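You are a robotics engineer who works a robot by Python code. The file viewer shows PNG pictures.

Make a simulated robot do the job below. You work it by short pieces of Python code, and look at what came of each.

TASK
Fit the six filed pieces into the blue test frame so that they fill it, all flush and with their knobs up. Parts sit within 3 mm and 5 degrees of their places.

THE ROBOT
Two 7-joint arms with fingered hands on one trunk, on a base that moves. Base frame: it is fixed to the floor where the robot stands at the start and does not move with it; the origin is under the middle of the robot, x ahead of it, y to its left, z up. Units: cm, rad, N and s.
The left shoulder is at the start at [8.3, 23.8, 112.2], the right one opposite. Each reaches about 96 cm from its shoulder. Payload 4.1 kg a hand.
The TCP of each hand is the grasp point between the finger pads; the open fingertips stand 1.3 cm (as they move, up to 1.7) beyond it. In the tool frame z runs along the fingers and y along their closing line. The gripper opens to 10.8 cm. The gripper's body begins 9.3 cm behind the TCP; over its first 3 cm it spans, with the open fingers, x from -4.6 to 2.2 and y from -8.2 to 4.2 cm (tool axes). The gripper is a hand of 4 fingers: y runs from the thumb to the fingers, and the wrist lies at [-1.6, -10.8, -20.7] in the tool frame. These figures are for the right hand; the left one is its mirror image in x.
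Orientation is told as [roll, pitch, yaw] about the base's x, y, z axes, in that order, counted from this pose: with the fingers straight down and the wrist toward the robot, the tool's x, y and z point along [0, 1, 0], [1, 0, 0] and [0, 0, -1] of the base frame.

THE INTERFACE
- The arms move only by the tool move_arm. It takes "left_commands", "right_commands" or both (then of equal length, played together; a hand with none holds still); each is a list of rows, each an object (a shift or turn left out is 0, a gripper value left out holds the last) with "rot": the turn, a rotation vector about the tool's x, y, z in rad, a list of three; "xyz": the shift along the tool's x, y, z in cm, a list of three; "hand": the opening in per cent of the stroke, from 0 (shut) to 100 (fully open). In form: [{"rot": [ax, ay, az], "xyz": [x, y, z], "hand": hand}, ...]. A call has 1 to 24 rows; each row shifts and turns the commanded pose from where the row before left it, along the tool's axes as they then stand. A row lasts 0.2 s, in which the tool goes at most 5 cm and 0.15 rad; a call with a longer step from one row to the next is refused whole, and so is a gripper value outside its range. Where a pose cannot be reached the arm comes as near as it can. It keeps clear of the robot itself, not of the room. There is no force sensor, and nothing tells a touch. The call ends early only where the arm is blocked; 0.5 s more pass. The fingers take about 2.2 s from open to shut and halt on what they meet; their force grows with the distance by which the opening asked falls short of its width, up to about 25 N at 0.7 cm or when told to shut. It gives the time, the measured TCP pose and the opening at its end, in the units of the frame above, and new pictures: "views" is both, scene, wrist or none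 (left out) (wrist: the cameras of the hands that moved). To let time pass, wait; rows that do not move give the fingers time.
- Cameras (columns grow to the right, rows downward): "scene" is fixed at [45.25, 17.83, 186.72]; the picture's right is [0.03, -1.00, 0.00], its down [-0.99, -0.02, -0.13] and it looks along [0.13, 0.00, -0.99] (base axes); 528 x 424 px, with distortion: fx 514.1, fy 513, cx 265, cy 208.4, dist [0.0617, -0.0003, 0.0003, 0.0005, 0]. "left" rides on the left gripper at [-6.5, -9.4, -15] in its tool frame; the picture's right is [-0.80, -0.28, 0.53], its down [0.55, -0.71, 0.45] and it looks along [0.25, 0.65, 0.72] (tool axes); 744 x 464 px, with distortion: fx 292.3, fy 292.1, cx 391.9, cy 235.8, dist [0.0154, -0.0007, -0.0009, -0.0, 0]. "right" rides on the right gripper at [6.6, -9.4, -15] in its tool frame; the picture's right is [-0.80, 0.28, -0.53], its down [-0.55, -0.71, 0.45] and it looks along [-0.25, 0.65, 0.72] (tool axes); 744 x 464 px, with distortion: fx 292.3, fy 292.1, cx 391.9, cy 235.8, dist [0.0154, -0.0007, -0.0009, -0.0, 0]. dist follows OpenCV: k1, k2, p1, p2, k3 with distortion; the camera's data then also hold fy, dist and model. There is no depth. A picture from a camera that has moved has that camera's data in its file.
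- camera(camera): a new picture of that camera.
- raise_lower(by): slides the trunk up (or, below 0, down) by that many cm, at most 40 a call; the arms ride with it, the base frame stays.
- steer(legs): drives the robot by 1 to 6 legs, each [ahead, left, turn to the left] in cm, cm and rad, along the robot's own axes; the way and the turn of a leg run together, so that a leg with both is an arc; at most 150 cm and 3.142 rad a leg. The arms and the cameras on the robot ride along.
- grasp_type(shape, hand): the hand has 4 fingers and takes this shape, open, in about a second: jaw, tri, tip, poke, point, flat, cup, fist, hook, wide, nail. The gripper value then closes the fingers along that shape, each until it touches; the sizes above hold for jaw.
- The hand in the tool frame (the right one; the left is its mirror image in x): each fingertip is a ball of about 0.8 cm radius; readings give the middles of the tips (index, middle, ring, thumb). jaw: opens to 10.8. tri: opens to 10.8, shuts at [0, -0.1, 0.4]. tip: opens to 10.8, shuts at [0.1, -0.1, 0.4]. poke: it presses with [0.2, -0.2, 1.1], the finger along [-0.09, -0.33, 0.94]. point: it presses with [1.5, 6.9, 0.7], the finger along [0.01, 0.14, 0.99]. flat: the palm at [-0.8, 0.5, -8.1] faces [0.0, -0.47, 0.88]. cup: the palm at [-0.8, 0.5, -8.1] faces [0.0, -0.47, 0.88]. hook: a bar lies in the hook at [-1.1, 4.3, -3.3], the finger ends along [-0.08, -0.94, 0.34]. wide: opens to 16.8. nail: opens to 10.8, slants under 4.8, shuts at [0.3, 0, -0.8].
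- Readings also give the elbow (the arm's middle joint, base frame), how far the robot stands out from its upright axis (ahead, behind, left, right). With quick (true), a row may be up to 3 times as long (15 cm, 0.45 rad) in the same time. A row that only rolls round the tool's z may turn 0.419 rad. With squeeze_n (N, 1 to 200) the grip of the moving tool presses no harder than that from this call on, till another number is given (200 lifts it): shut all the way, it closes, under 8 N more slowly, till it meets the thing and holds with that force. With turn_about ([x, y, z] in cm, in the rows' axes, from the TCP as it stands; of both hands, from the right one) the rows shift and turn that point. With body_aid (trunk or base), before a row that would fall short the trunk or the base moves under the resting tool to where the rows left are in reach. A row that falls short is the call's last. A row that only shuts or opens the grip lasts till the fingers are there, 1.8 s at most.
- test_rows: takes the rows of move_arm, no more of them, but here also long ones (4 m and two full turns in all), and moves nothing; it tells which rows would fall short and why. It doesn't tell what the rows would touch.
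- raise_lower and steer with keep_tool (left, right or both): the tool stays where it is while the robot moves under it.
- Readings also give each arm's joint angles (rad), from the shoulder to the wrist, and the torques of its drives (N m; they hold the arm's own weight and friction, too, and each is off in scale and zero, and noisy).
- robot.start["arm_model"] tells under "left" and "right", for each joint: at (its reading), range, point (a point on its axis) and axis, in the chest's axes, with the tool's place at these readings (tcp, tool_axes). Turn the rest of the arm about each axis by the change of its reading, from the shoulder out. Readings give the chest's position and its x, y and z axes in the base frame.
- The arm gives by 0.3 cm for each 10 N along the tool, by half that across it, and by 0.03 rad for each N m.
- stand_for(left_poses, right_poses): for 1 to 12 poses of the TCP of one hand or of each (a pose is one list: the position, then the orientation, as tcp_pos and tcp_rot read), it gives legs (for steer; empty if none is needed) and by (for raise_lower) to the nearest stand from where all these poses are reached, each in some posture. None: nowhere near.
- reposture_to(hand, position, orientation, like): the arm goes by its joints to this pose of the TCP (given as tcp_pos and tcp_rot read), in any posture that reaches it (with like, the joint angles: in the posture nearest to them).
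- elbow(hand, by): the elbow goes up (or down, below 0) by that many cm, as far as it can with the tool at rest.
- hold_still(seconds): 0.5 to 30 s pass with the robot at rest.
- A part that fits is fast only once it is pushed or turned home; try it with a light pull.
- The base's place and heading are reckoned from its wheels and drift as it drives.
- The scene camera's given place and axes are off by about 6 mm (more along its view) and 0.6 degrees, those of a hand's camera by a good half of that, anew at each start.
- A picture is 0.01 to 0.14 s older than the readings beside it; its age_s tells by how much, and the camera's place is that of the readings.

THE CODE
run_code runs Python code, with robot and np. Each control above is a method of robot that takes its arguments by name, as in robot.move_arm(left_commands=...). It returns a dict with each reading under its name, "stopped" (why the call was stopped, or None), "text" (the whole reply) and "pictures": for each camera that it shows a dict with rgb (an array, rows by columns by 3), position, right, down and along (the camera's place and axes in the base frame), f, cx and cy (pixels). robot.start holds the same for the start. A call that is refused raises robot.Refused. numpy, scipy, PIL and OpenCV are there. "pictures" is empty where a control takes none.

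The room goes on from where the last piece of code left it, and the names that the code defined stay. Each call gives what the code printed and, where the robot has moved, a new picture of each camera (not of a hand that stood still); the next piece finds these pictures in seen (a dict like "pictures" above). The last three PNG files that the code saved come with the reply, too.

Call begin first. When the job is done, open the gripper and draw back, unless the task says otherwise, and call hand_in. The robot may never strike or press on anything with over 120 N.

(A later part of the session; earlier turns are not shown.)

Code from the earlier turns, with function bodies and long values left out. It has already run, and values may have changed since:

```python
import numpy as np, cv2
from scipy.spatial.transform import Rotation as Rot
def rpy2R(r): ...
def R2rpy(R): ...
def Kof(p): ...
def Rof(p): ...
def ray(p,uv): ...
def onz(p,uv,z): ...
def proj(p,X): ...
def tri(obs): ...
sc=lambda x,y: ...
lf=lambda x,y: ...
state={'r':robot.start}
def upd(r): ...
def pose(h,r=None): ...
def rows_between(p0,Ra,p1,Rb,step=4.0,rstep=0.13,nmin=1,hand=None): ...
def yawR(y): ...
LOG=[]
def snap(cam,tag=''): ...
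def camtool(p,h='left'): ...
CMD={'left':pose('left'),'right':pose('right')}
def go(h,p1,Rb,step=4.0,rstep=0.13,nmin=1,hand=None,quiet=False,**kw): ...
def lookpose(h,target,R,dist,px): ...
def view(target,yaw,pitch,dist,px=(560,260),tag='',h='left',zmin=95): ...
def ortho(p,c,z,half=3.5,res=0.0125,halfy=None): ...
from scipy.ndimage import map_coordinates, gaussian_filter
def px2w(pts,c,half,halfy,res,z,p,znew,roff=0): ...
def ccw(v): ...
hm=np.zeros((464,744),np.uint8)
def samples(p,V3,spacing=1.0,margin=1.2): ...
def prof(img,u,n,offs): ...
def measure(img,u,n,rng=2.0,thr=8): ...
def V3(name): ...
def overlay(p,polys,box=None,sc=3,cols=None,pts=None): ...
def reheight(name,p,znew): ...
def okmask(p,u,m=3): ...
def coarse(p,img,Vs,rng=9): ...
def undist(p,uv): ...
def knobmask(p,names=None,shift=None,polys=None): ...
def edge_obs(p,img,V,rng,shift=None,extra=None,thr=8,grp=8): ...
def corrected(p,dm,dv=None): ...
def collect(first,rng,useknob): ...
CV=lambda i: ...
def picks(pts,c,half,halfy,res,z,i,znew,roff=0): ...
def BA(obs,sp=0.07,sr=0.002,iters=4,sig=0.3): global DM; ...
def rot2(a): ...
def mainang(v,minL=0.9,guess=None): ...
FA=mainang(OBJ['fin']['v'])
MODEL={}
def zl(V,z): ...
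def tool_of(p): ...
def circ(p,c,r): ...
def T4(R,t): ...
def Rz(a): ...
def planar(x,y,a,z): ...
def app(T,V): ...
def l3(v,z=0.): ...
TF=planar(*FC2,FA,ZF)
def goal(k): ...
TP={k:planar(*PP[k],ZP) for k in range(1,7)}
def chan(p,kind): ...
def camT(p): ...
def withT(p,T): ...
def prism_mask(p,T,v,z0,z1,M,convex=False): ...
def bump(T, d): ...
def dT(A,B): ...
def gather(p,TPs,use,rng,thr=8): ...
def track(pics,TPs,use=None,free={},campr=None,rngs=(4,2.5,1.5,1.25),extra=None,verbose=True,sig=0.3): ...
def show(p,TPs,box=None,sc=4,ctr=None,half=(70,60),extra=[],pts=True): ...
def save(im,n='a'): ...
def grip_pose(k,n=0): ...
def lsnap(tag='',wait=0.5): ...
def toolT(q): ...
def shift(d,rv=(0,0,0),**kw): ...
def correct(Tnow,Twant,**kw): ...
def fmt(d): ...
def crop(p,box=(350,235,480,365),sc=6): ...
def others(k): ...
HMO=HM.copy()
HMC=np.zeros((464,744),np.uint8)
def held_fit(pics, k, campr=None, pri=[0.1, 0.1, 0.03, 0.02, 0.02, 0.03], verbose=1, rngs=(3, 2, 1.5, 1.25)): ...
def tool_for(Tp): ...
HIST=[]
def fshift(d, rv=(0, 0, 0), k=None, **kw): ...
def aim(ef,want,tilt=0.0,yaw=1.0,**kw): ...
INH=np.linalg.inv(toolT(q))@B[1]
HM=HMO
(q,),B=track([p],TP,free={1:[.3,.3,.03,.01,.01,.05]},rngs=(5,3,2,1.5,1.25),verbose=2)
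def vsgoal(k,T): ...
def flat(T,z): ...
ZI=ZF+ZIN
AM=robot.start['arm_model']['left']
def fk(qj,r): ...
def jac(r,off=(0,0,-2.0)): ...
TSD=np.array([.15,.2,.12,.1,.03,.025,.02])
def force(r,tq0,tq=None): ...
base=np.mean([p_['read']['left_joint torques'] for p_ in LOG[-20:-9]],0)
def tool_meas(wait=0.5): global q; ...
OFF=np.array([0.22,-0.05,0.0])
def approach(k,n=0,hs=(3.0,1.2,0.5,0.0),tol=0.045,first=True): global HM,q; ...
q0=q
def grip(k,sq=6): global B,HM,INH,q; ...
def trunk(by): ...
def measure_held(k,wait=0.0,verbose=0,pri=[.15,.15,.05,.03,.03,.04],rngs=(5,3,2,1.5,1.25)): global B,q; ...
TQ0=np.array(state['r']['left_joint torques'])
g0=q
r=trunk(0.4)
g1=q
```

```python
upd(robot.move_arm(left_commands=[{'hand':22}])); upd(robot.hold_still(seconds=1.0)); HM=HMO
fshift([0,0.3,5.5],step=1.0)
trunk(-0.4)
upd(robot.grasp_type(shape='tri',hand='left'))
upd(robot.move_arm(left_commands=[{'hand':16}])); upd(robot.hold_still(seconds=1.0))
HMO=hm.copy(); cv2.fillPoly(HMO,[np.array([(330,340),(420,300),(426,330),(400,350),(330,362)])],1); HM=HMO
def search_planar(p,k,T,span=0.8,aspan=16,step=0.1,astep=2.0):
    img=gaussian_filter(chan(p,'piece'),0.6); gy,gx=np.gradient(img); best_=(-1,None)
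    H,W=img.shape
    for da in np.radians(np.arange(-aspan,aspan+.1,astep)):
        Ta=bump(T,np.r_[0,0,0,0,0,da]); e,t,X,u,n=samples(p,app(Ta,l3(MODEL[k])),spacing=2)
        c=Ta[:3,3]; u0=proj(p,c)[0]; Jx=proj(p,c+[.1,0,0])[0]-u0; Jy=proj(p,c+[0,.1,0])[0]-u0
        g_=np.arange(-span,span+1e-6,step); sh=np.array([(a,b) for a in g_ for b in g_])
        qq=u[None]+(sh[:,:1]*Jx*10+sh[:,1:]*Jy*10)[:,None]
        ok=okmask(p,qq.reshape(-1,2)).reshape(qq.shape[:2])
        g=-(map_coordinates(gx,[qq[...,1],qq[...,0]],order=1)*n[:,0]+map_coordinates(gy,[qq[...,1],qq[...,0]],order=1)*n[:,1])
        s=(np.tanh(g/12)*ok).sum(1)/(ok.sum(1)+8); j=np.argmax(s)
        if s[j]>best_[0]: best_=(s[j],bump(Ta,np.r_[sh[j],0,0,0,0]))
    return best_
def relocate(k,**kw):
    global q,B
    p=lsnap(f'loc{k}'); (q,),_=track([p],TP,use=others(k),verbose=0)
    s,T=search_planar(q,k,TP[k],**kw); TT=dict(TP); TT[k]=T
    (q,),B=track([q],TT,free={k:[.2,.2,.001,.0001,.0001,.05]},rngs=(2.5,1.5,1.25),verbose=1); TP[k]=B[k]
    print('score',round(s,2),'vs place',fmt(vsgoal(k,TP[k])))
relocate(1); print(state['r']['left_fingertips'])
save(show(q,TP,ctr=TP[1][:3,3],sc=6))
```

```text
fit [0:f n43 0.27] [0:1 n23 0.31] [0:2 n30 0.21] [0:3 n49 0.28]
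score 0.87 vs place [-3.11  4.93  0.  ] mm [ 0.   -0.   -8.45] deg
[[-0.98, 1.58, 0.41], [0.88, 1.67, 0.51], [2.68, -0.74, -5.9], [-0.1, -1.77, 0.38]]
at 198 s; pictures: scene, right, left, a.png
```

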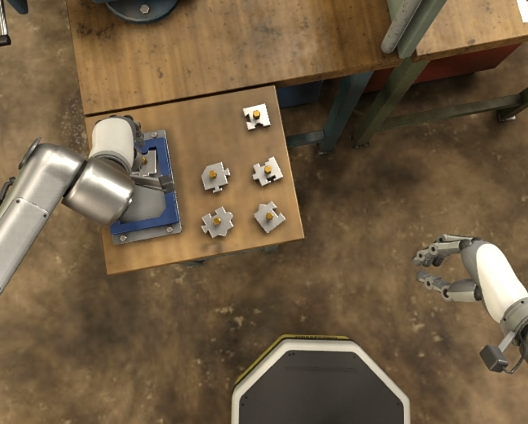

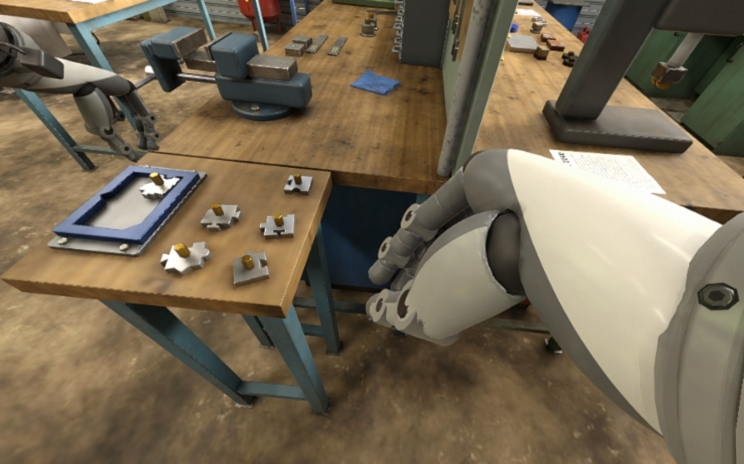

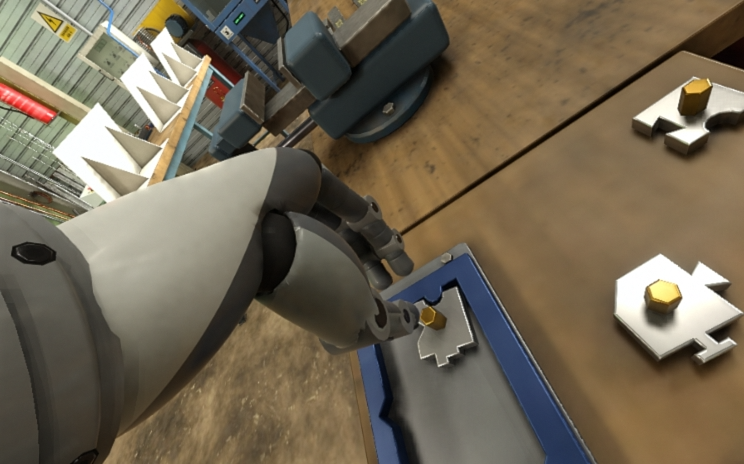

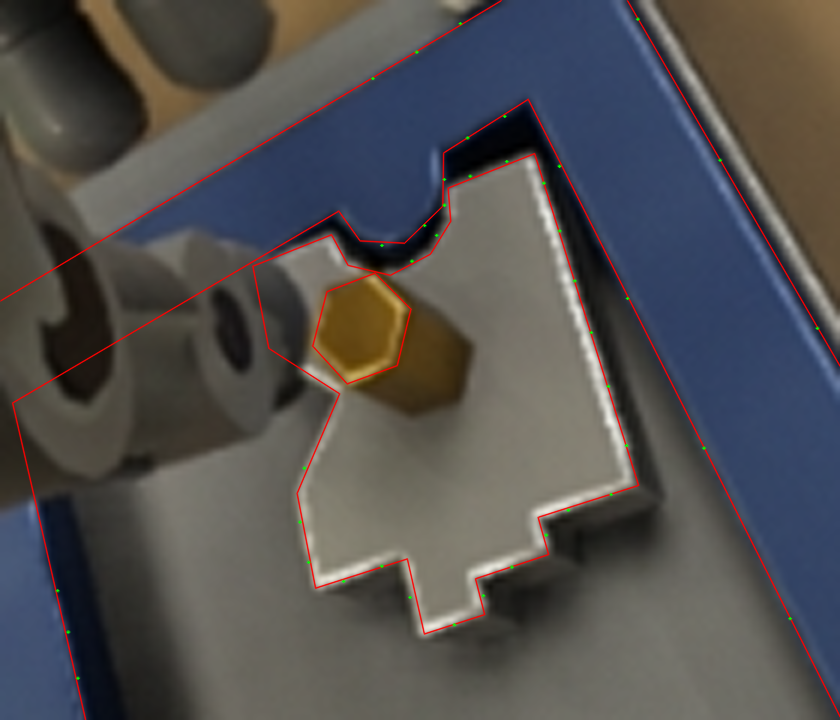

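```python
KT=np.array([-0.08,0.10,1.68])
Tg=approach(1,n=0.5)
ims=[crop(q,box=(360,245,465,360),sc=4)]
for h in (10,7,4):
    upd(robot.move_arm(left_commands=[{'hand':h}],squeeze_n=200)); p=lsnap('close',1.0); r=state['r']; print(h,r['t'],r['left_opening'],r['left_fingertips'])
    ims.append(crop(p,box=(360,245,465,360),sc=4))
save(np.vstack([np.hstack(ims[:2]),np.hstack(ims[2:])]))
```

```text
fit [0:f n39 0.32] [0:1 n18 0.09] [0:3 n37 0.33]
piece moved [ 0.12 -0.21  0.  ] mm [ 0.   -0.    0.38] deg
3.0 tool axes [ -1.12  -1.96 -31.28] [-0.52 -0.32 -0.  ]
1.2 tool axes [  0.8    0.15 -13.59] [-0.36  0.07 -0.49]
0.5 tool axes [-0.14 -0.01 -3.37] [0.11 0.27 0.37]
0.0 tool axes [-0.23  0.39 -0.76] [ 0.02 -0.11 -0.14]
10 205.5 1.36 [[-0.92, 1.21, 0.35], [0.85, 1.24, 0.34], [2.7, -0.48, -6.8], [-0.07, -1.17, 0.21]]
7 207.2 0.9 [[-0.81, 1.12, 0.42], [0.95, 1.0, 0.36], [2.73, -0.48, -7.12], [-0.09, -1.01, 0.33]]
4 208.9 0.8 [[-0.9, 0.95, 0.33], [0.99, 0.92, 0.27], [2.73, -0.48, -7.12], [0.0, -1.05, 0.29]]
at 209 s; pictures: scene, left, a.png
```

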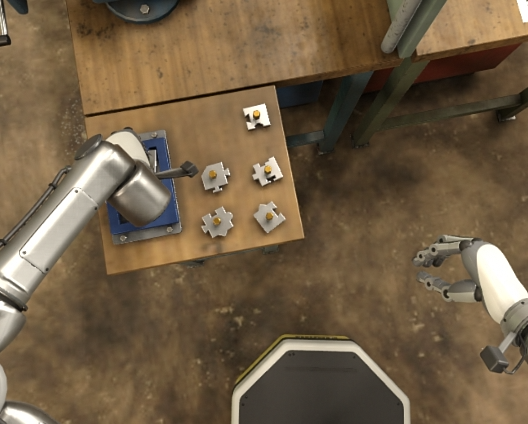

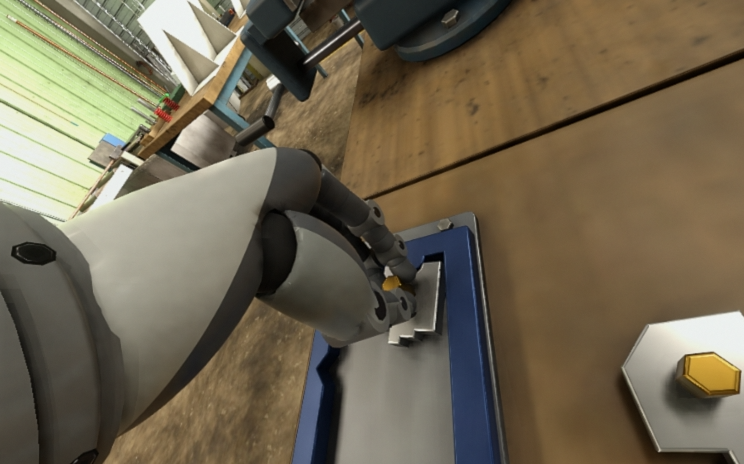

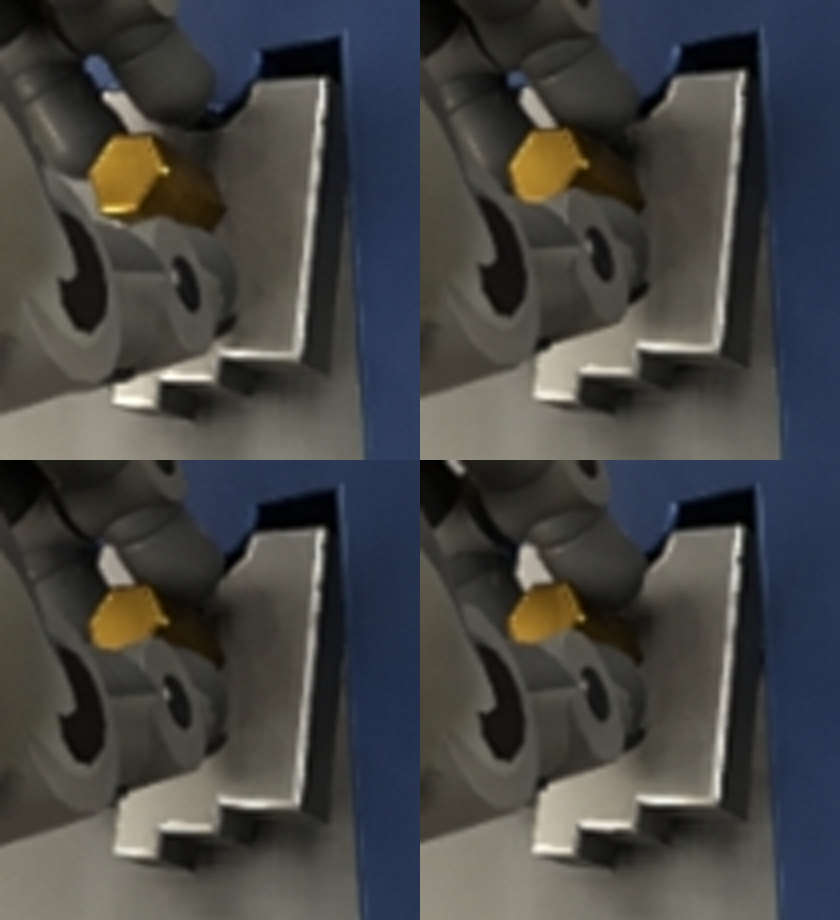

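```python
HMC=np.zeros((464,744),np.uint8)
cv2.fillPoly(HMC,[np.array([(0,190),(60,205),(270,140),(320,148),(385,203),(406,238),(410,255),(419,268),(419,282),(419,314),(413,323),(387,334),(350,346),(325,348),(255,305),(135,440),(125,464),(0,464)])],1)
HM=HMC
relocate(1,span=0.4,aspan=6); INH=np.linalg.inv(toolT(q))@TP[1]; print('in hand',INH[:3,3].round(3)); g0=q
TQ0=np.array(state['r']['left_joint torques'])
r=trunk(0.4); print(r['t'],r['left_opening'],r['left_fingertips'])
ef=measure_held(1); g1=q
for i in range(5): ef=measure_held(1,wait=3)
print(state['r']['left_opening'],state['r']['left_fingertips'])
save(np.hstack([crop(g,box=(370,245,465,360),sc=5) for g in (g0,g1,q)]))
save(show(q,B,ctr=B[1][:3,3],sc=6),'b')
```

```text
fit [0:f n36 0.22] [0:1 n17 0.22] [0:3 n25 0.16]
score 0.88 vs place [-2.68  4.37  0.  ] mm [ 0.   -0.   -7.47] deg
in hand [-0.121  0.253  1.743]
210.2 0.9 [[-0.9, 0.95, 0.33], [0.99, 0.92, 0.27], [2.73, -0.48, -7.12], [-0.07, -1.01, 0.17]]
210.2 piece [-2.28  4.53  2.2 ] mm [-0.12  1.67 -7.67] deg | slip [-0.03  0.17  0.02] mm [ 0.1   1.58 -0.22] deg | t-c [-4.4 -0.6  0. ] | F [ 2.   0.1 -2.8]
213.2 piece [-2.17  4.37  2.83] mm [-0.29  2.16 -7.52] deg | slip [-0.21 -0.31 -0.22] mm [-0.22  2.05 -0.09] deg | t-c [-4.1 -0.3  0.9] | F [ 1.   0.4 -0.9]
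216.2 piece [-2.13  4.3   2.65] mm [-0.65  1.28 -7.42] deg | slip [-0.58 -0.3  -0.26] mm [-0.69  1.2   0.06] deg | t-c [-3.7 -0.4  0.8] | F [ 2.2  0.2 -2.3]
219.2 piece [-2.4   4.06  2.98] mm [-0.13  1.38 -7.28] deg | slip [-0.96 -0.4  -0.29] mm [-0.12  1.33  0.16] deg | t-c [-3.6 -0.5  1.1] | F [ 2.1  0.1 -1.5]
222.2 piece [-2.51  4.09  2.98] mm [-0.23  1.21 -7.51] deg | slip [-1.04 -0.45 -0.24] mm [-0.26  1.12 -0.07] deg | t-c [-3.6 -0.5  1.1] | F [ 2.   0.3 -1.4]
225.2 piece [-2.35  4.16  3.06] mm [-0.02  0.98 -7.97] deg | slip [-0.87 -0.2  -0.28] mm [-0.1   0.88 -0.51] deg | t-c [-3.6 -0.7  1.2] | F [ 2.  -0.  -1.7]
0.67 [[-0.96, 0.99, 0.45], [1.04, 0.86, 0.24], [2.73, -0.48, -7.12], [-0.05, -0.92, 0.3]]
at 225 s; pictures: scene, right, left, a.png, b.png
```

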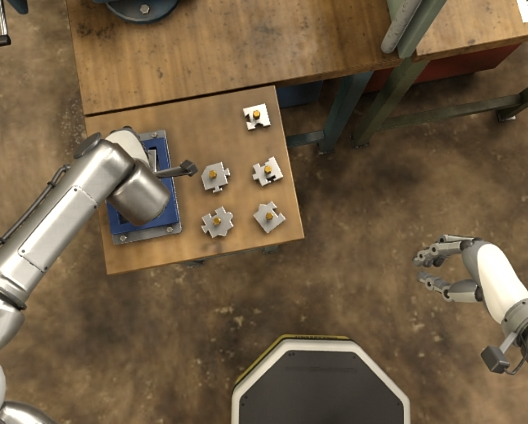

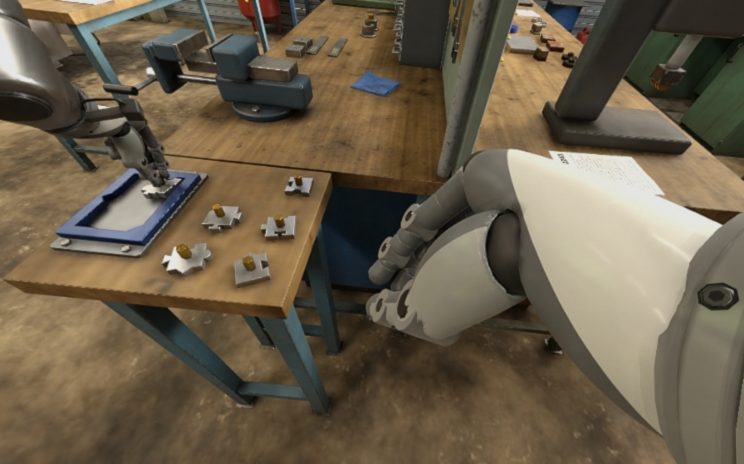

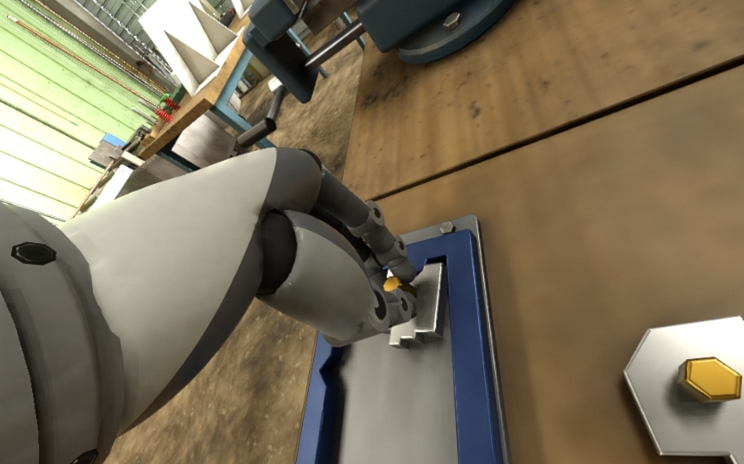

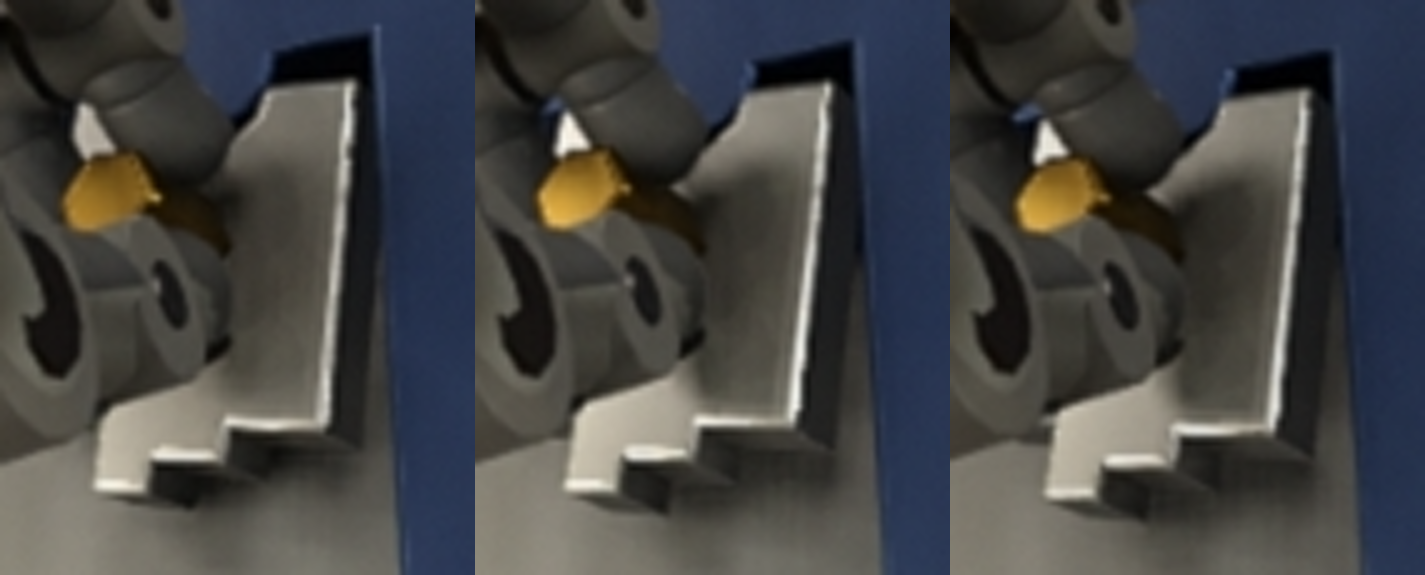

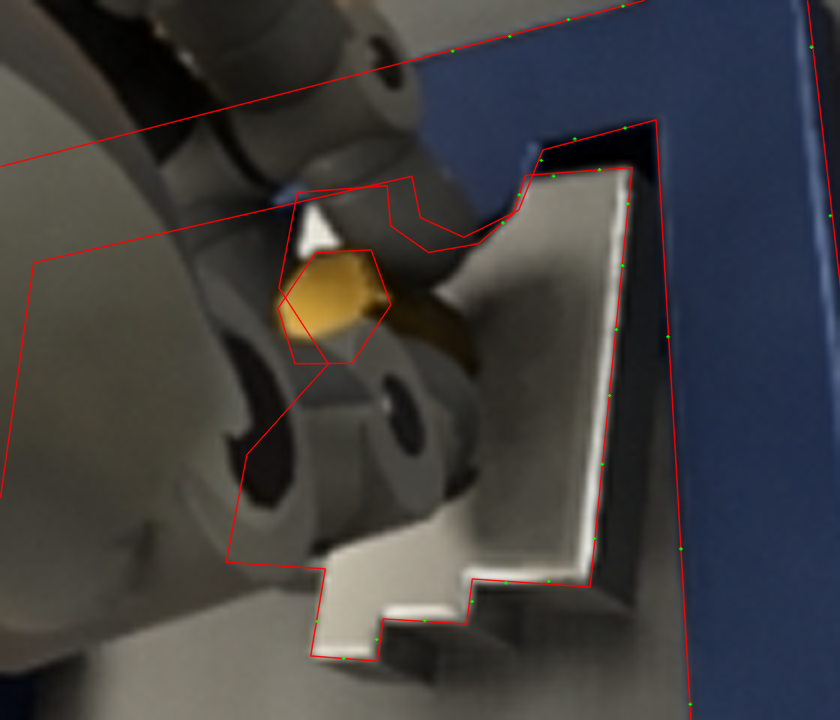

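```python
INH=np.linalg.inv(toolT(q))@B[1]
fshift([-0.2,0.0,0.2],[0,0,np.radians(7.5)],nmin=3)
TQ0=np.array(state['r']['left_joint torques'])
ef=measure_held(1,wait=0.5); INH=np.linalg.inv(toolT(q))@B[1]; G=[q]
def imshift(a,b,box):
    A=cv2.cvtColor(a['rgb'],cv2.COLOR_RGB2GRAY).astype(np.float32);Bq=cv2.cvtColor(b['rgb'],cv2.COLOR_RGB2GRAY).astype(np.float32)
    x0,y0,x1,y1=box; w=np.array([[1,0,x0],[0,1,y0]],np.float32)
    cc,w=cv2.findTransformECC(A[y0:y1,x0:x1],Bq,w,cv2.MOTION_TRANSLATION,(3,100,1e-5),None,1); return (w[:,2]-[x0,y0]).round(2)
for i in range(4):
    ef=measure_held(1,wait=4); G.append(q)
    print('   knob',imshift(G[0],q,(382,276,400,290)),'corner',imshift(G[0],q,(425,305,450,332)),'thumb',imshift(G[0],q,(395,295,412,315)))
print(state['r']['left_opening'],state['r']['left_fingertips'])
save(np.hstack([crop(g,box=(370,245,465,360),sc=7) for g in (G[0],q)]))
```

```text
226.8 piece [-3.9   4.39  4.97] mm [-1.51  3.77 -4.18] deg | slip [ 0.24 -0.3  -0.26] mm [-1.36  2.82 -3.82] deg | t-c [-3.4 -0.1  1.4] | F [-0.1 -0.   0.1]
230.8 piece [-3.99  4.08  4.76] mm [-1.05  2.85 -5.22] deg | slip [-0.23 -0.45 -0.18] mm [ 0.26 -1.01 -1.01] deg | t-c [-3.3 -0.   1.3] | F [ 0.2  0.6 -0. ]
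   knob [0.71 1.31] corner [ 1.62 -3.19] thumb [0.25 0.5 ]
234.8 piece [-4.09  3.97  4.82] mm [-0.49  3.26 -5.44] deg | slip [-0.44 -0.59 -0.17] mm [ 0.86 -0.66 -1.26] deg | t-c [-3.2  0.   1.4] | F [ 0.6  0.7 -0.1]
   knob [1.46 2.07] corner [ 1.77 -2.43] thumb [0.31 1.  ]
238.8 piece [-4.41  3.54  4.86] mm [-0.55  2.85 -5.1 ] deg | slip [-0.83 -1.   -0.14] mm [ 0.79 -1.04 -0.93] deg | t-c [-3.1  0.   1.4] | F [ 0.6  0.9 -0.2]
   knob [1.81 2.99] corner [ 2.44 -2.12] thumb [0.41 1.64]
242.8 piece [-4.45  3.47  4.96] mm [-0.39  3.32 -5.43] deg | slip [-0.82 -1.17 -0.11] mm [ 0.91 -0.62 -1.27] deg | t-c [-3.1  0.1  1.5] | F [0.8 0.6 0.1]
   knob [2.65 3.36] corner [ 2.55 -2.21] thumb [0.19 1.06]
0.38 [[-0.95, 1.1, 0.47], [0.98, 0.97, 0.39], [2.68, -0.57, -6.72], [-0.03, -1.09, 0.41]]
at 243 s; pictures: scene, left, a.png
```

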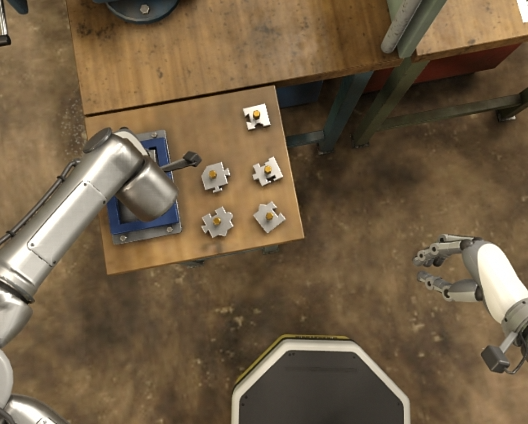

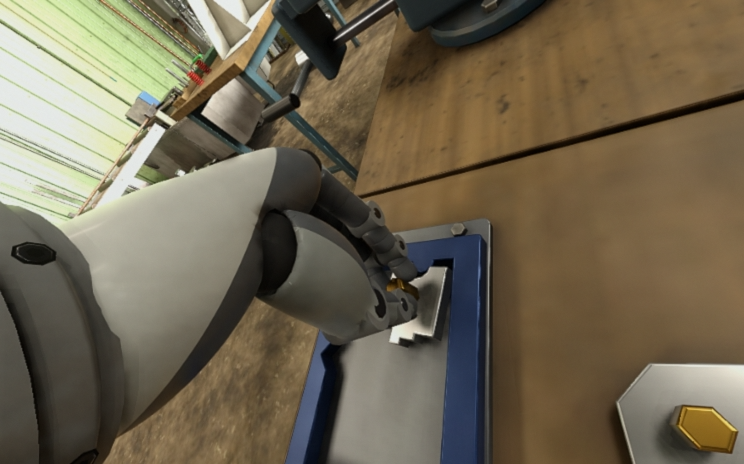

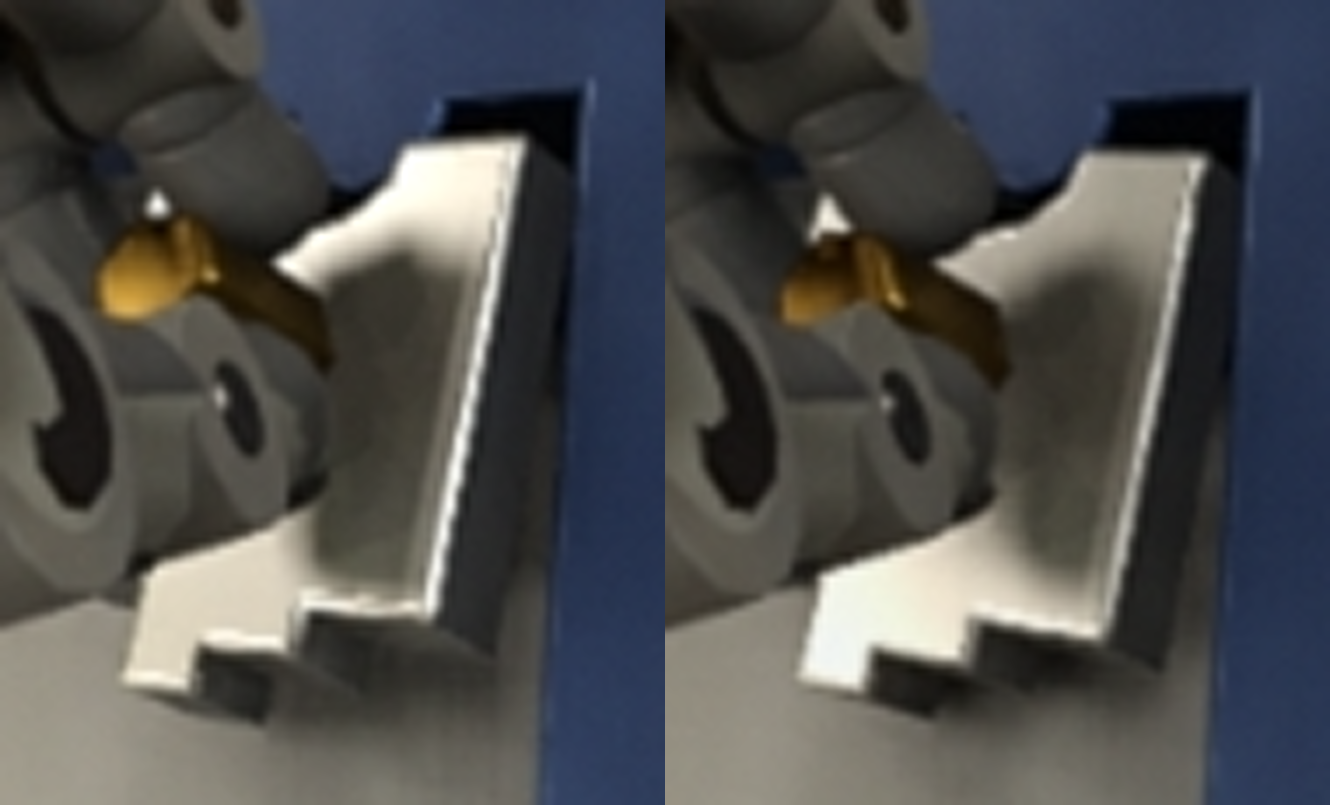

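```python
fshift([-0.5,0.3,-0.25],nmin=3)
TP[1]=flat(bump(B[1],np.r_[TF[:3,:3]@[-0.5,0.3,0],0,0,0]),ZI)
def release(h=16,up=3.0):
    global HM
    upd(robot.move_arm(left_commands=[{'hand':h}])); upd(robot.hold_still(seconds=1.0)); HM=HMO
    shift([0,0,up],step=1.0,quiet=True)
release(); trunk(-0.4); relocate(1)
KT=np.array([-0.08,0.15,1.62]); OFF=np.array([0.33,0.05,-0.1])
Tg=approach(1,n=0.5)
upd(robot.move_arm(left_commands=[{'hand':7}],squeeze_n=12)); upd(robot.hold_still(seconds=0.5))
upd(robot.move_arm(left_commands=[{'hand':0}],squeeze_n=12)); r=upd(robot.hold_still(seconds=1.0)); print(r['left_opening'],r['left_fingertips'])
HM=HMC
relocate(1,span=0.4,aspan=6); INH=np.linalg.inv(toolT(q))@TP[1]; print('in hand',INH[:3,3].round(3)); G=[q]
TQ0=np.array(state['r']['left_joint torques'])
shift([0,0,0.7],step=0.35,quiet=True)
for w in (0,4,4,4):
    ef=measure_held(1,wait=w); G.append(q); r=state['r']
    print('   knob',imshift(G[0],q,(382,276,400,290)),r['left_opening'],r['left_fingertips'])
save(np.hstack([crop(g,box=(370,245,465,360),sc=5) for g in (G[0],G[1],q)]))
```

```text
fit [0:f n37 0.21] [0:1 n18 0.12] [0:3 n17 0.14]
score 0.88 vs place [-7.81  7.67  0.  ] mm [ 0.   -0.   -3.55] deg
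fit [0:f n38 0.33] [0:1 n18 0.17] [0:3 n20 0.26]
piece moved [ 0.07 -0.03  0.  ] mm [ 0.   -0.   -0.01] deg
3.0 tool axes [ -1.18   0.56 -31.45] [-0.23 -0.08 -0.03]
1.2 tool axes [  0.29  -1.56 -12.13] [-0.44 -0.03 -0.09]
0.5 tool axes [-0.33  0.37 -4.14] [ 0.19  0.06 -0.06]
0.0 tool axes [-0.24  0.55 -0.53] [ 0.21  0.19 -0.06]
0.74 [[-1.01, 0.95, 0.44], [0.96, 0.97, 0.34], [2.67, -0.53, -7.21], [-0.13, -0.98, 0.31]]
fit [0:f n37 0.24] [0:1 n16 0.21] [0:3 n18 0.15]
score 0.89 vs place [-6.68  8.54  0.  ] mm [ 0.   -0.   -6.38] deg
in hand [-0.062  0.304  1.639]
258.8 piece [-6.29  8.4   6.02] mm [ 0.9   2.21 -6.14] deg | slip [-0.05  0.24  0.02] mm [1.1 2.3 0.2] deg | t-c [-3.2 -1.5  0.9] | F [ 1.7 -0.1 -1.5]
   knob [ 0.16 -0.73] 0.71 [[-1.01, 1.01, 0.42], [0.96, 0.97, 0.34], [2.67, -0.53, -7.21], [-0.06, -0.8, 0.29]]
262.8 piece [-6.34  8.31  5.93] mm [ 0.9   1.52 -6.36] deg | slip [-0.31  0.01  0.06] mm [ 0.98  1.53 -0.03] deg | t-c [-2.9 -1.3  0.8] | F [ 2.4  0.1 -1.9]
   knob [ 0.27 -0.23] 0.72 [[-1.05, 0.95, 0.42], [0.96, 0.97, 0.34], [2.67, -0.53, -7.21], [-0.11, -0.96, 0.14]]
266.8 piece [-6.39  7.85  5.85] mm [-0.17  0.8  -5.55] deg | slip [-0.35 -0.4  -0.05] mm [-0.15  0.86  0.77] deg | t-c [-2.9 -1.4  0.8] | F [ 2.3 -0.1 -1.6]
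   knob [0.21 0.23] 0.71 [[-0.91, 0.98, 0.3], [0.93, 1.02, 0.31], [2.67, -0.53, -7.21], [-0.11, -0.94, 0.32]]
270.8 piece [-6.46  7.86  5.8 ] mm [ 0.15  1.25 -5.32] deg | slip [-0.44 -0.43 -0.14] mm [0.12 1.23 0.98] deg | t-c [-2.9 -1.4  0.9] | F [ 2.3  0.  -1.3]
   knob [0.46 0.26] 0.66 [[-0.91, 0.98, 0.3], [0.93, 1.02, 0.31], [2.67, -0.53, -7.21], [-0.11, -0.94, 0.32]]
at 271 s; pictures: scene, right, left, a.png
```

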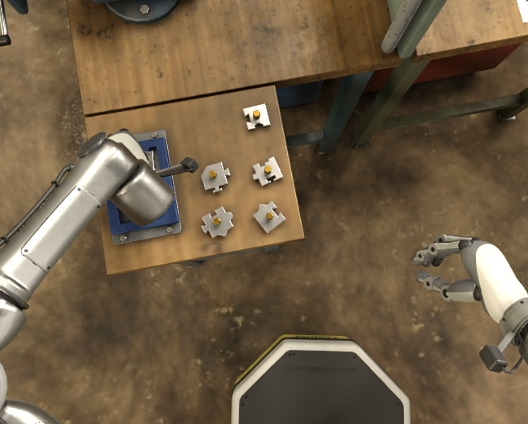

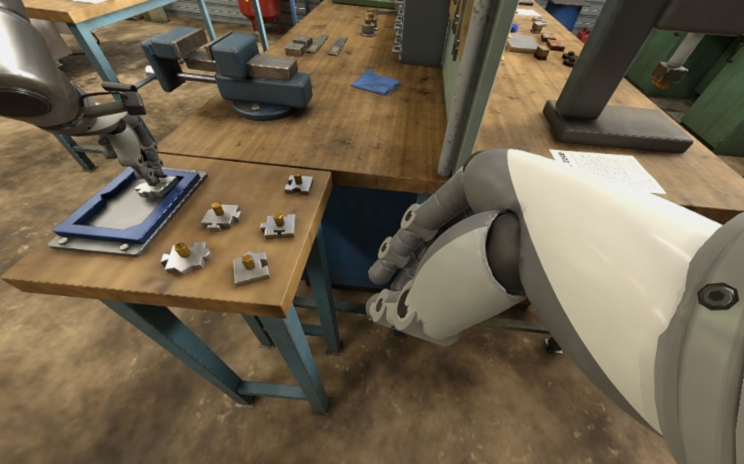

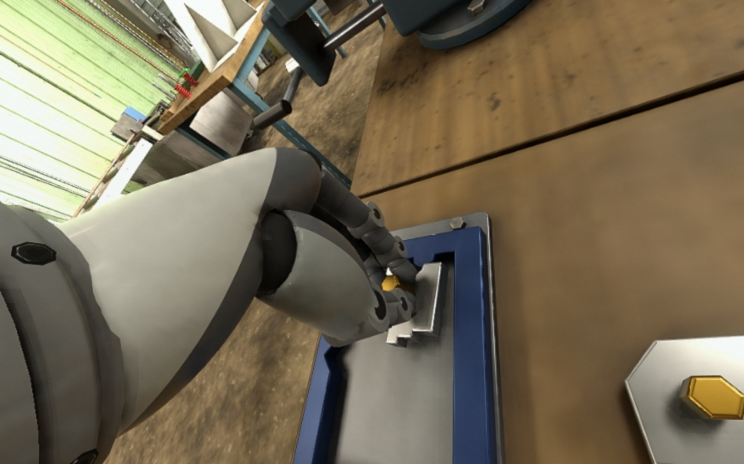

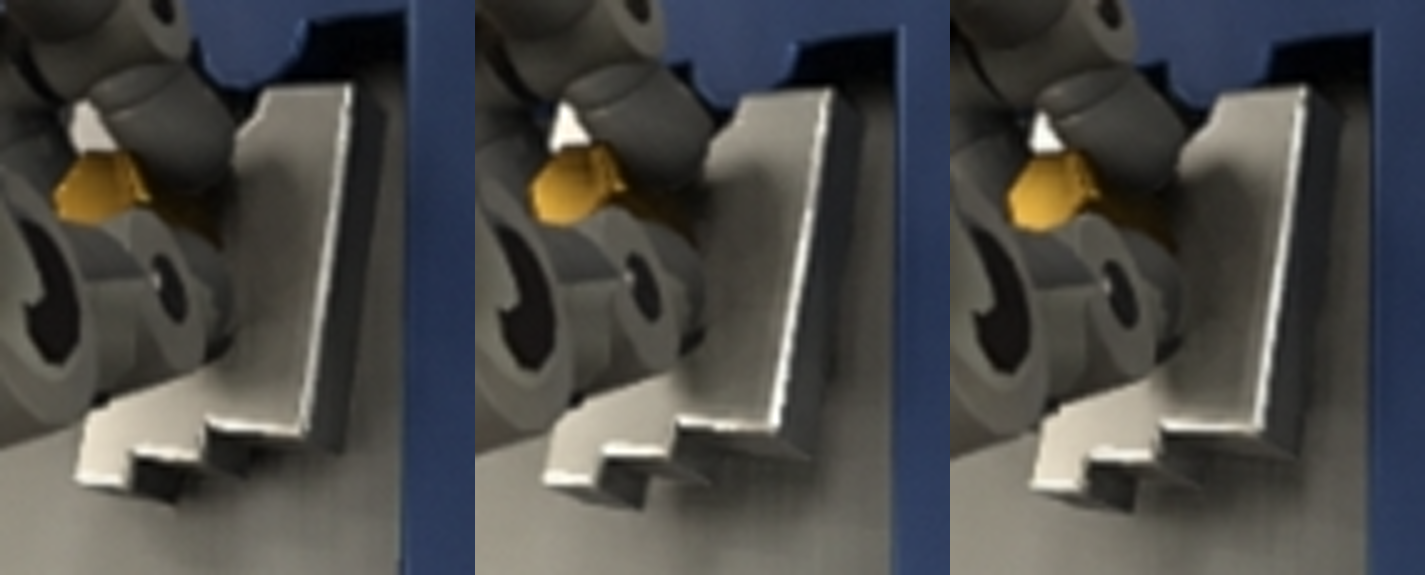

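```python
INH=np.linalg.inv(toolT(q))@B[1]
TQ0=np.array(state['r']['left_joint torques'])
aim(ef,[-0.25,0.15,0.45],nmin=3); ef=measure_held(1)
aim(ef,[-0.15,0.10,0.12],nmin=2); ef=measure_held(1)
aim(ef,[0.0,0.0,0.0],nmin=1); ef=measure_held(1)
fshift([0.17,-0.12,0]); ef=measure_held(1)
save(show(q,B,ctr=B[1][:3,3],sc=6))
```

```text
271.9 piece [-2.74  0.76  3.94] mm [-0.53  1.4   0.35] deg | slip [-0.03 -0.   -0.14] mm [-0.27  0.58  0.35] deg | t-c [-3.2 -2.   0.4] | F [ 0.9  0.2 -1.9]
272.8 piece [-1.94  0.74  2.16] mm [-0.76  1.37  0.31] deg | slip [-0.01 -0.02 -0.18] mm [-0.29  0.39  0.42] deg | t-c [-3.6 -2.2  1.4] | F [ 0.4 -0.2 -0.8]
273.5 piece [0.09 0.54 1.68] mm [-0.25  0.54 -0.3 ] deg | slip [-0.17  0.   -0.16] mm [ 0.2  -0.42  0.32] deg | t-c [-3.4 -1.7  3.1] | F [-0.  -0.5 -0.2]
274.2 piece [ 0.18 -0.09  1.14] mm [1.63 1.63 0.2 ] deg | slip [-0.41 -0.04 -0.04] mm [1.73 0.62 0.59] deg | t-c [-4.7 -1.2  2.4] | F [-2.5  1.   0.4]
at 274 s; pictures: scene, left, a.png
```

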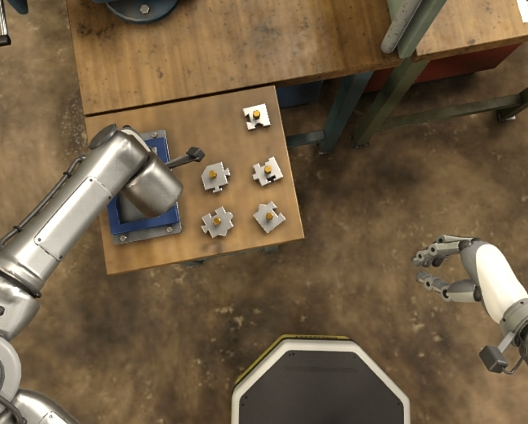

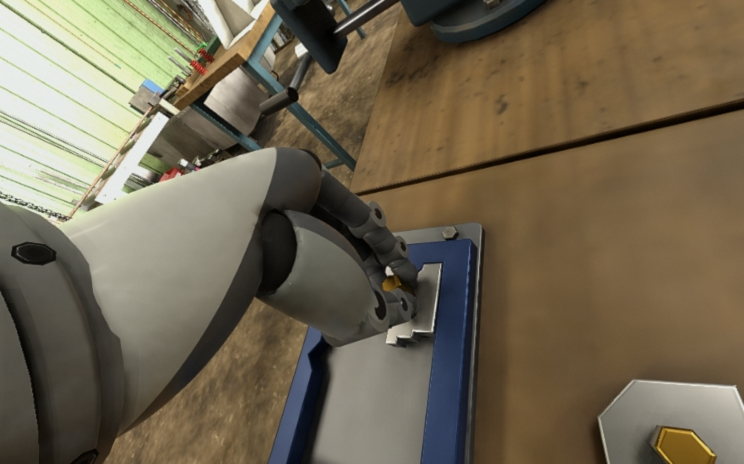

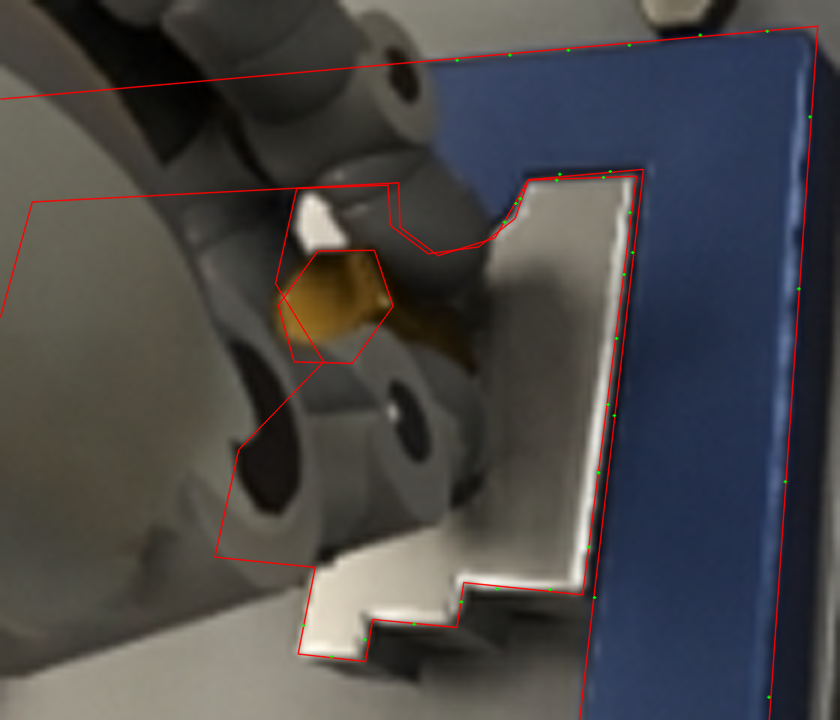

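```python
fshift([0,-0.03,-0.15]); ef=measure_held(1)
upd(robot.move_arm(left_commands=[{'hand':8}])); upd(robot.hold_still(seconds=0.5))
release(16,3.5)
TP[1]=goal(1); relocate(1,span=0.3,aspan=4)
a=show(q,TP,ctr=TP[1][:3,3],sc=6)
p=view(goal(1)[:3,3],30,15,22,px=(560,280),tag='chk',zmin=93); relocate(1,span=0.2,aspan=2)
save(np.hstack([a,show(q,TP,ctr=TP[1][:3,3],sc=6,pts=False)]))
save(ortho(q,goal(1)[:2,3],ZI,half=4,res=0.01),'b')
```

```text
274.9 piece [ 0.2  -0.11  0.6 ] mm [1.76 0.23 0.04] deg | slip [-0.5  -0.07  0.08] mm [ 1.99 -0.77  0.43] deg | t-c [-4.6 -0.8  3.3] | F [-3.8  1.7  2.4]
fit [0:f n37 0.22] [0:1 n19 0.14] [0:3 n24 0.32]
score 0.85 vs place [-0.02 -0.51  0.  ] mm [ 0.   -0.    0.67] deg
Traceback (most recent call last):
  File "code49", line 7, in <module>
    p=view(goal(1)[:3,3],30,15,22,px=(560,280),tag='chk',zmin=93); relocate(1,span=0.2,aspan=2)
  File "code6", line 28, in view
    assert p[2]>=zmin,p
           ^^^^^^^^^^
AssertionError: [66.92084987 50.87960787 92.66205435]
at 280 s; pictures: scene, left
```

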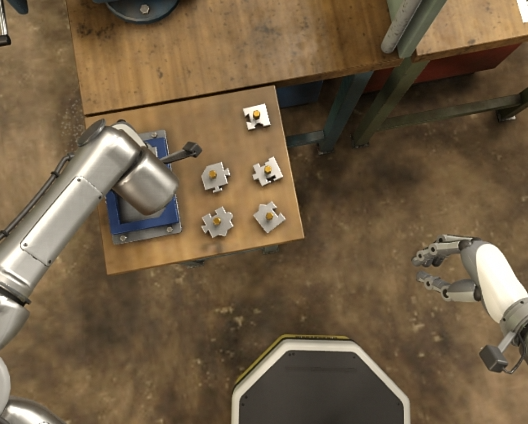

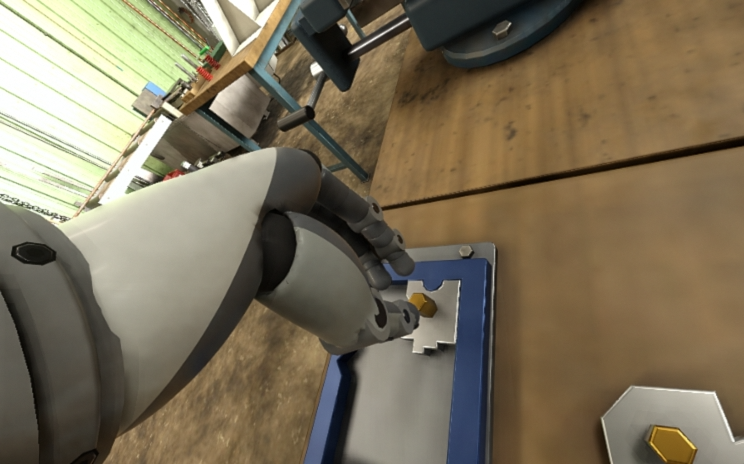

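```python
shift([0,0,2],quiet=True)
p=view(goal(1)[:3,3],30,18,23,px=(590,280),tag='chk',zmin=93); relocate(1,span=0.2,aspan=2)
print(q['position'])
save(show(q,TP,ctr=TP[1][:3,3],sc=7,pts=False))
save(ortho(q,goal(1)[:2,3],ZI,half=4,res=0.01),'b')
```

```text
left at [66.66 52.8  93.36] err [-0.43  0.04  0.1 ] [-0.51 -0.1   0.01] t 281.7
fit [0:f n54 0.13] [0:1 n33 0.16]
score 0.91 vs place [-0.01 -0.11  0.  ] mm [-0.   -0.   -0.08] deg
[ 66.2189505   45.05138979 110.27154942]
at 283 s; pictures: scene, left, a.png, b.png
```

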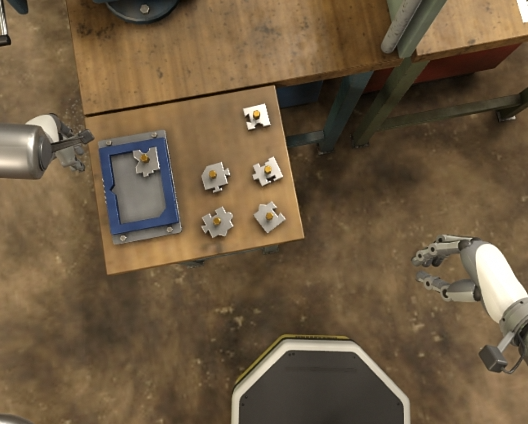

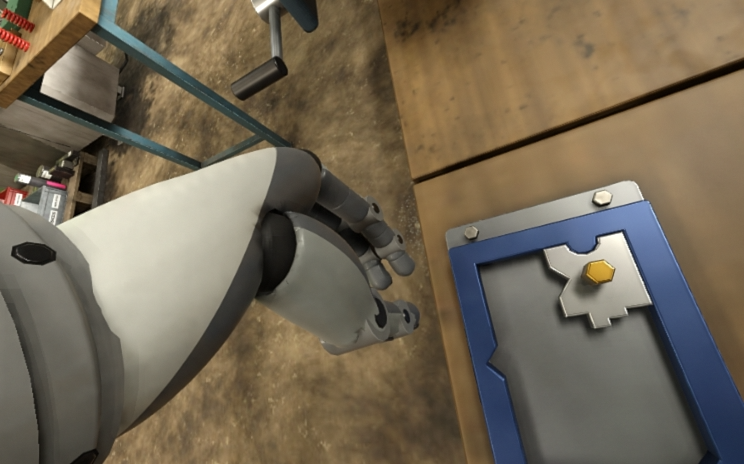

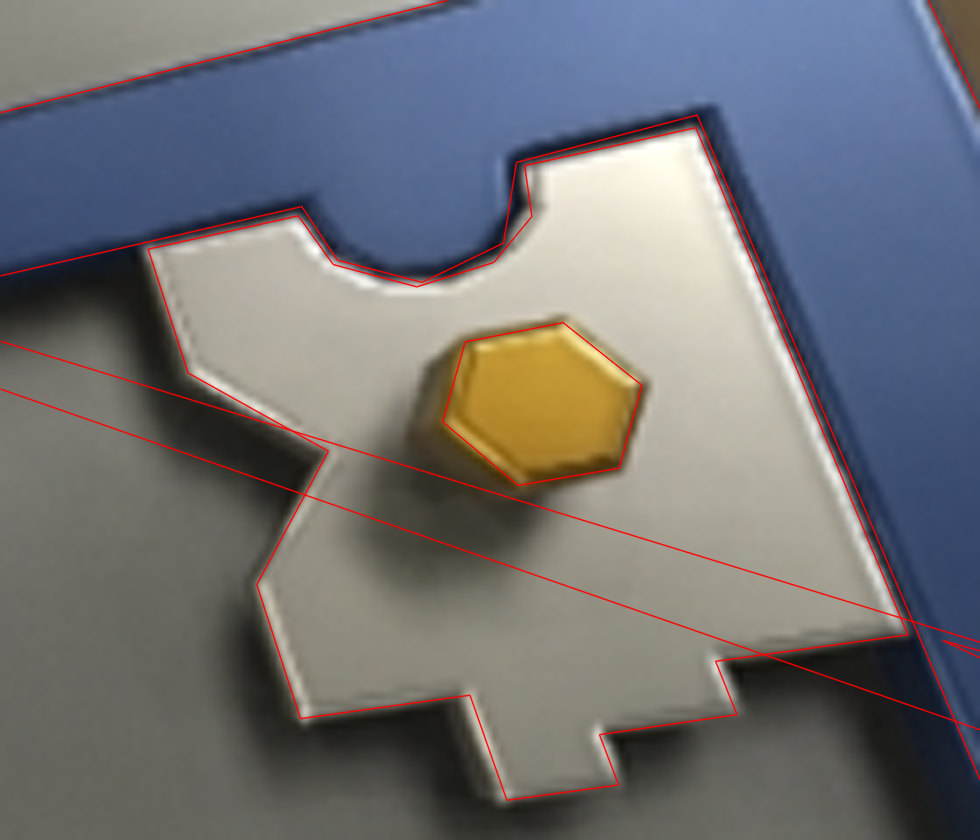

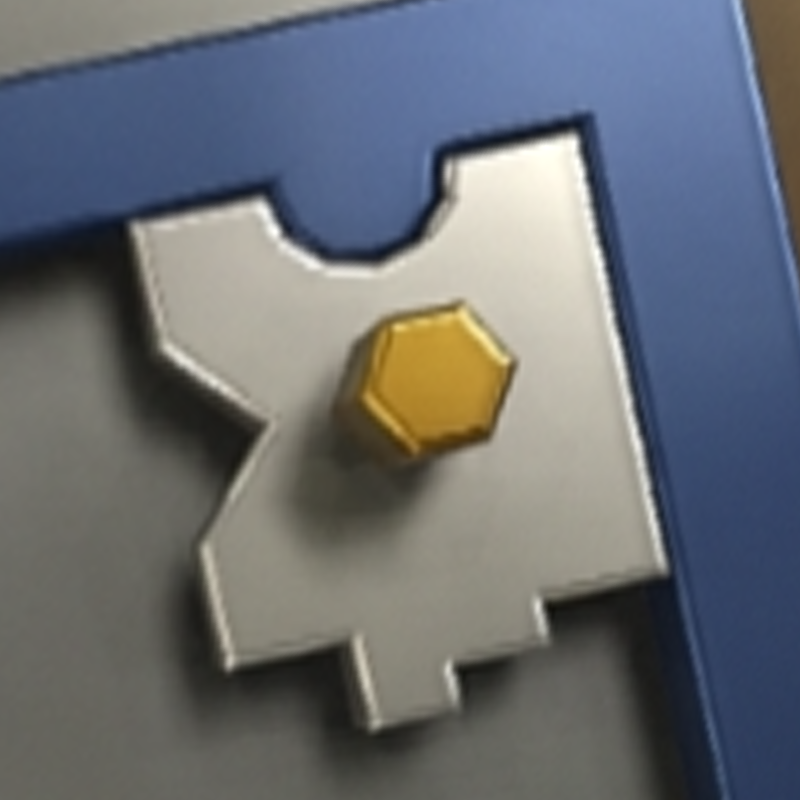

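```python
def proj(p,X):
    X=np.array(X,float).reshape(-1,3)
    c=(X-p['position'])@Rof(p)
    x=c[:,0]/c[:,2]; y=c[:,1]/c[:,2]; r2=np.minimum(x*x+y*y,4.0)
    k1,k2,p1,p2,k3=p['dist']
    f=1+k1*r2+k2*r2*r2+k3*r2**3
    xc=np.clip(x,-2,2);yc=np.clip(y,-2,2)
    xd=x*f+2*p1*xc*yc+p2*(r2+2*xc*xc); yd=y*f+p1*(r2+2*yc*yc)+2*p2*xc*yc
    return np.c_[p['f']*xd+p['cx'],p['fy']*yd+p['cy']]
KT=np.array([-0.08,0.20,1.62])
def pick(k,n):
    global HM,INH,TQ0
    pg,Rg=grip_pose(k,n)
    p0,Ra=CMD['left']
    if p0[2]<95: go('left',[p0[0],p0[1],95.5],Ra,quiet=True)
    r=go('left',pg+[0,0,7]+OFF,Rg,step=3.5); print(r['left_joint angles'],r['left_elbow'])
    return approach(k,n)
def close(k):
    global HM,INH,TQ0
    upd(robot.move_arm(left_commands=[{'hand':7}],squeeze_n=12)); upd(robot.hold_still(seconds=0.5))
    upd(robot.move_arm(left_commands=[{'hand':0}],squeeze_n=12)); r=upd(robot.hold_still(seconds=0.5)); HM=HMC
    relocate(k,span=0.4,aspan=8); INH=np.linalg.inv(toolT(q))@TP[k]; r=state['r']
    print('in hand',INH[:3,3].round(3),r['left_opening'],r['left_fingertips'])
    TQ0=np.array(r['left_joint torques'])
Tg=pick(4,0.5); a=show(q,TP,ctr=TP[4][:3,3],sc=5)
close(4); save(np.hstack([a,show(q,TP,ctr=TP[4][:3,3],sc=5)]))
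```

```text
left at [66.52 17.34 95.71] err [-0.43 -0.14  0.2 ] [-0.35  0.31 -0.22] t 286.6
[1.93, 0.805, -1.883, 1.518, -1.677, 1.461, -1.122] [42.28, 34.85, 130.23]
fit [0:f n2 0.08] [0:2 n24 0.21] [0:4 n20 0.16] [0:5 n19 0.30] [0:6 n25 0.23]
piece moved [-0.15 -0.1   0.  ] mm [ 0.   -0.   -0.04] deg
3.0 tool axes [  1.78   0.   -31.32] [-0.48  0.29 -0.37]
1.2 tool axes [ -2.16  -0.84 -11.53] [ 0.09 -0.14  0.17]
0.5 tool axes [-0.4   0.01 -5.64] [ 0.03 -0.12  0.17]
0.0 tool axes [-0.31  0.82 -1.34] [ 0.08 -0.05 -0.34]
0 tool axes [ 0.02 -0.63  0.3 ] [ 0.09 -0.09 -0.39]
fit [0:2 n25 0.17] [0:4 n14 0.08] [0:5 n24 0.22] [0:6 n24 0.15]
score 0.86 vs place [ -17.18 -228.96   -7.89] mm [ 0.   -0.   15.37] deg
in hand [-0.047  0.295  1.607] 0.8 [[-0.93, 1.04, 0.39], [0.9, 1.05, 0.38], [2.73, -0.45, -7.17], [-0.13, -1.06, 0.21]]
at 297 s; pictures: scene, left, a.png
```

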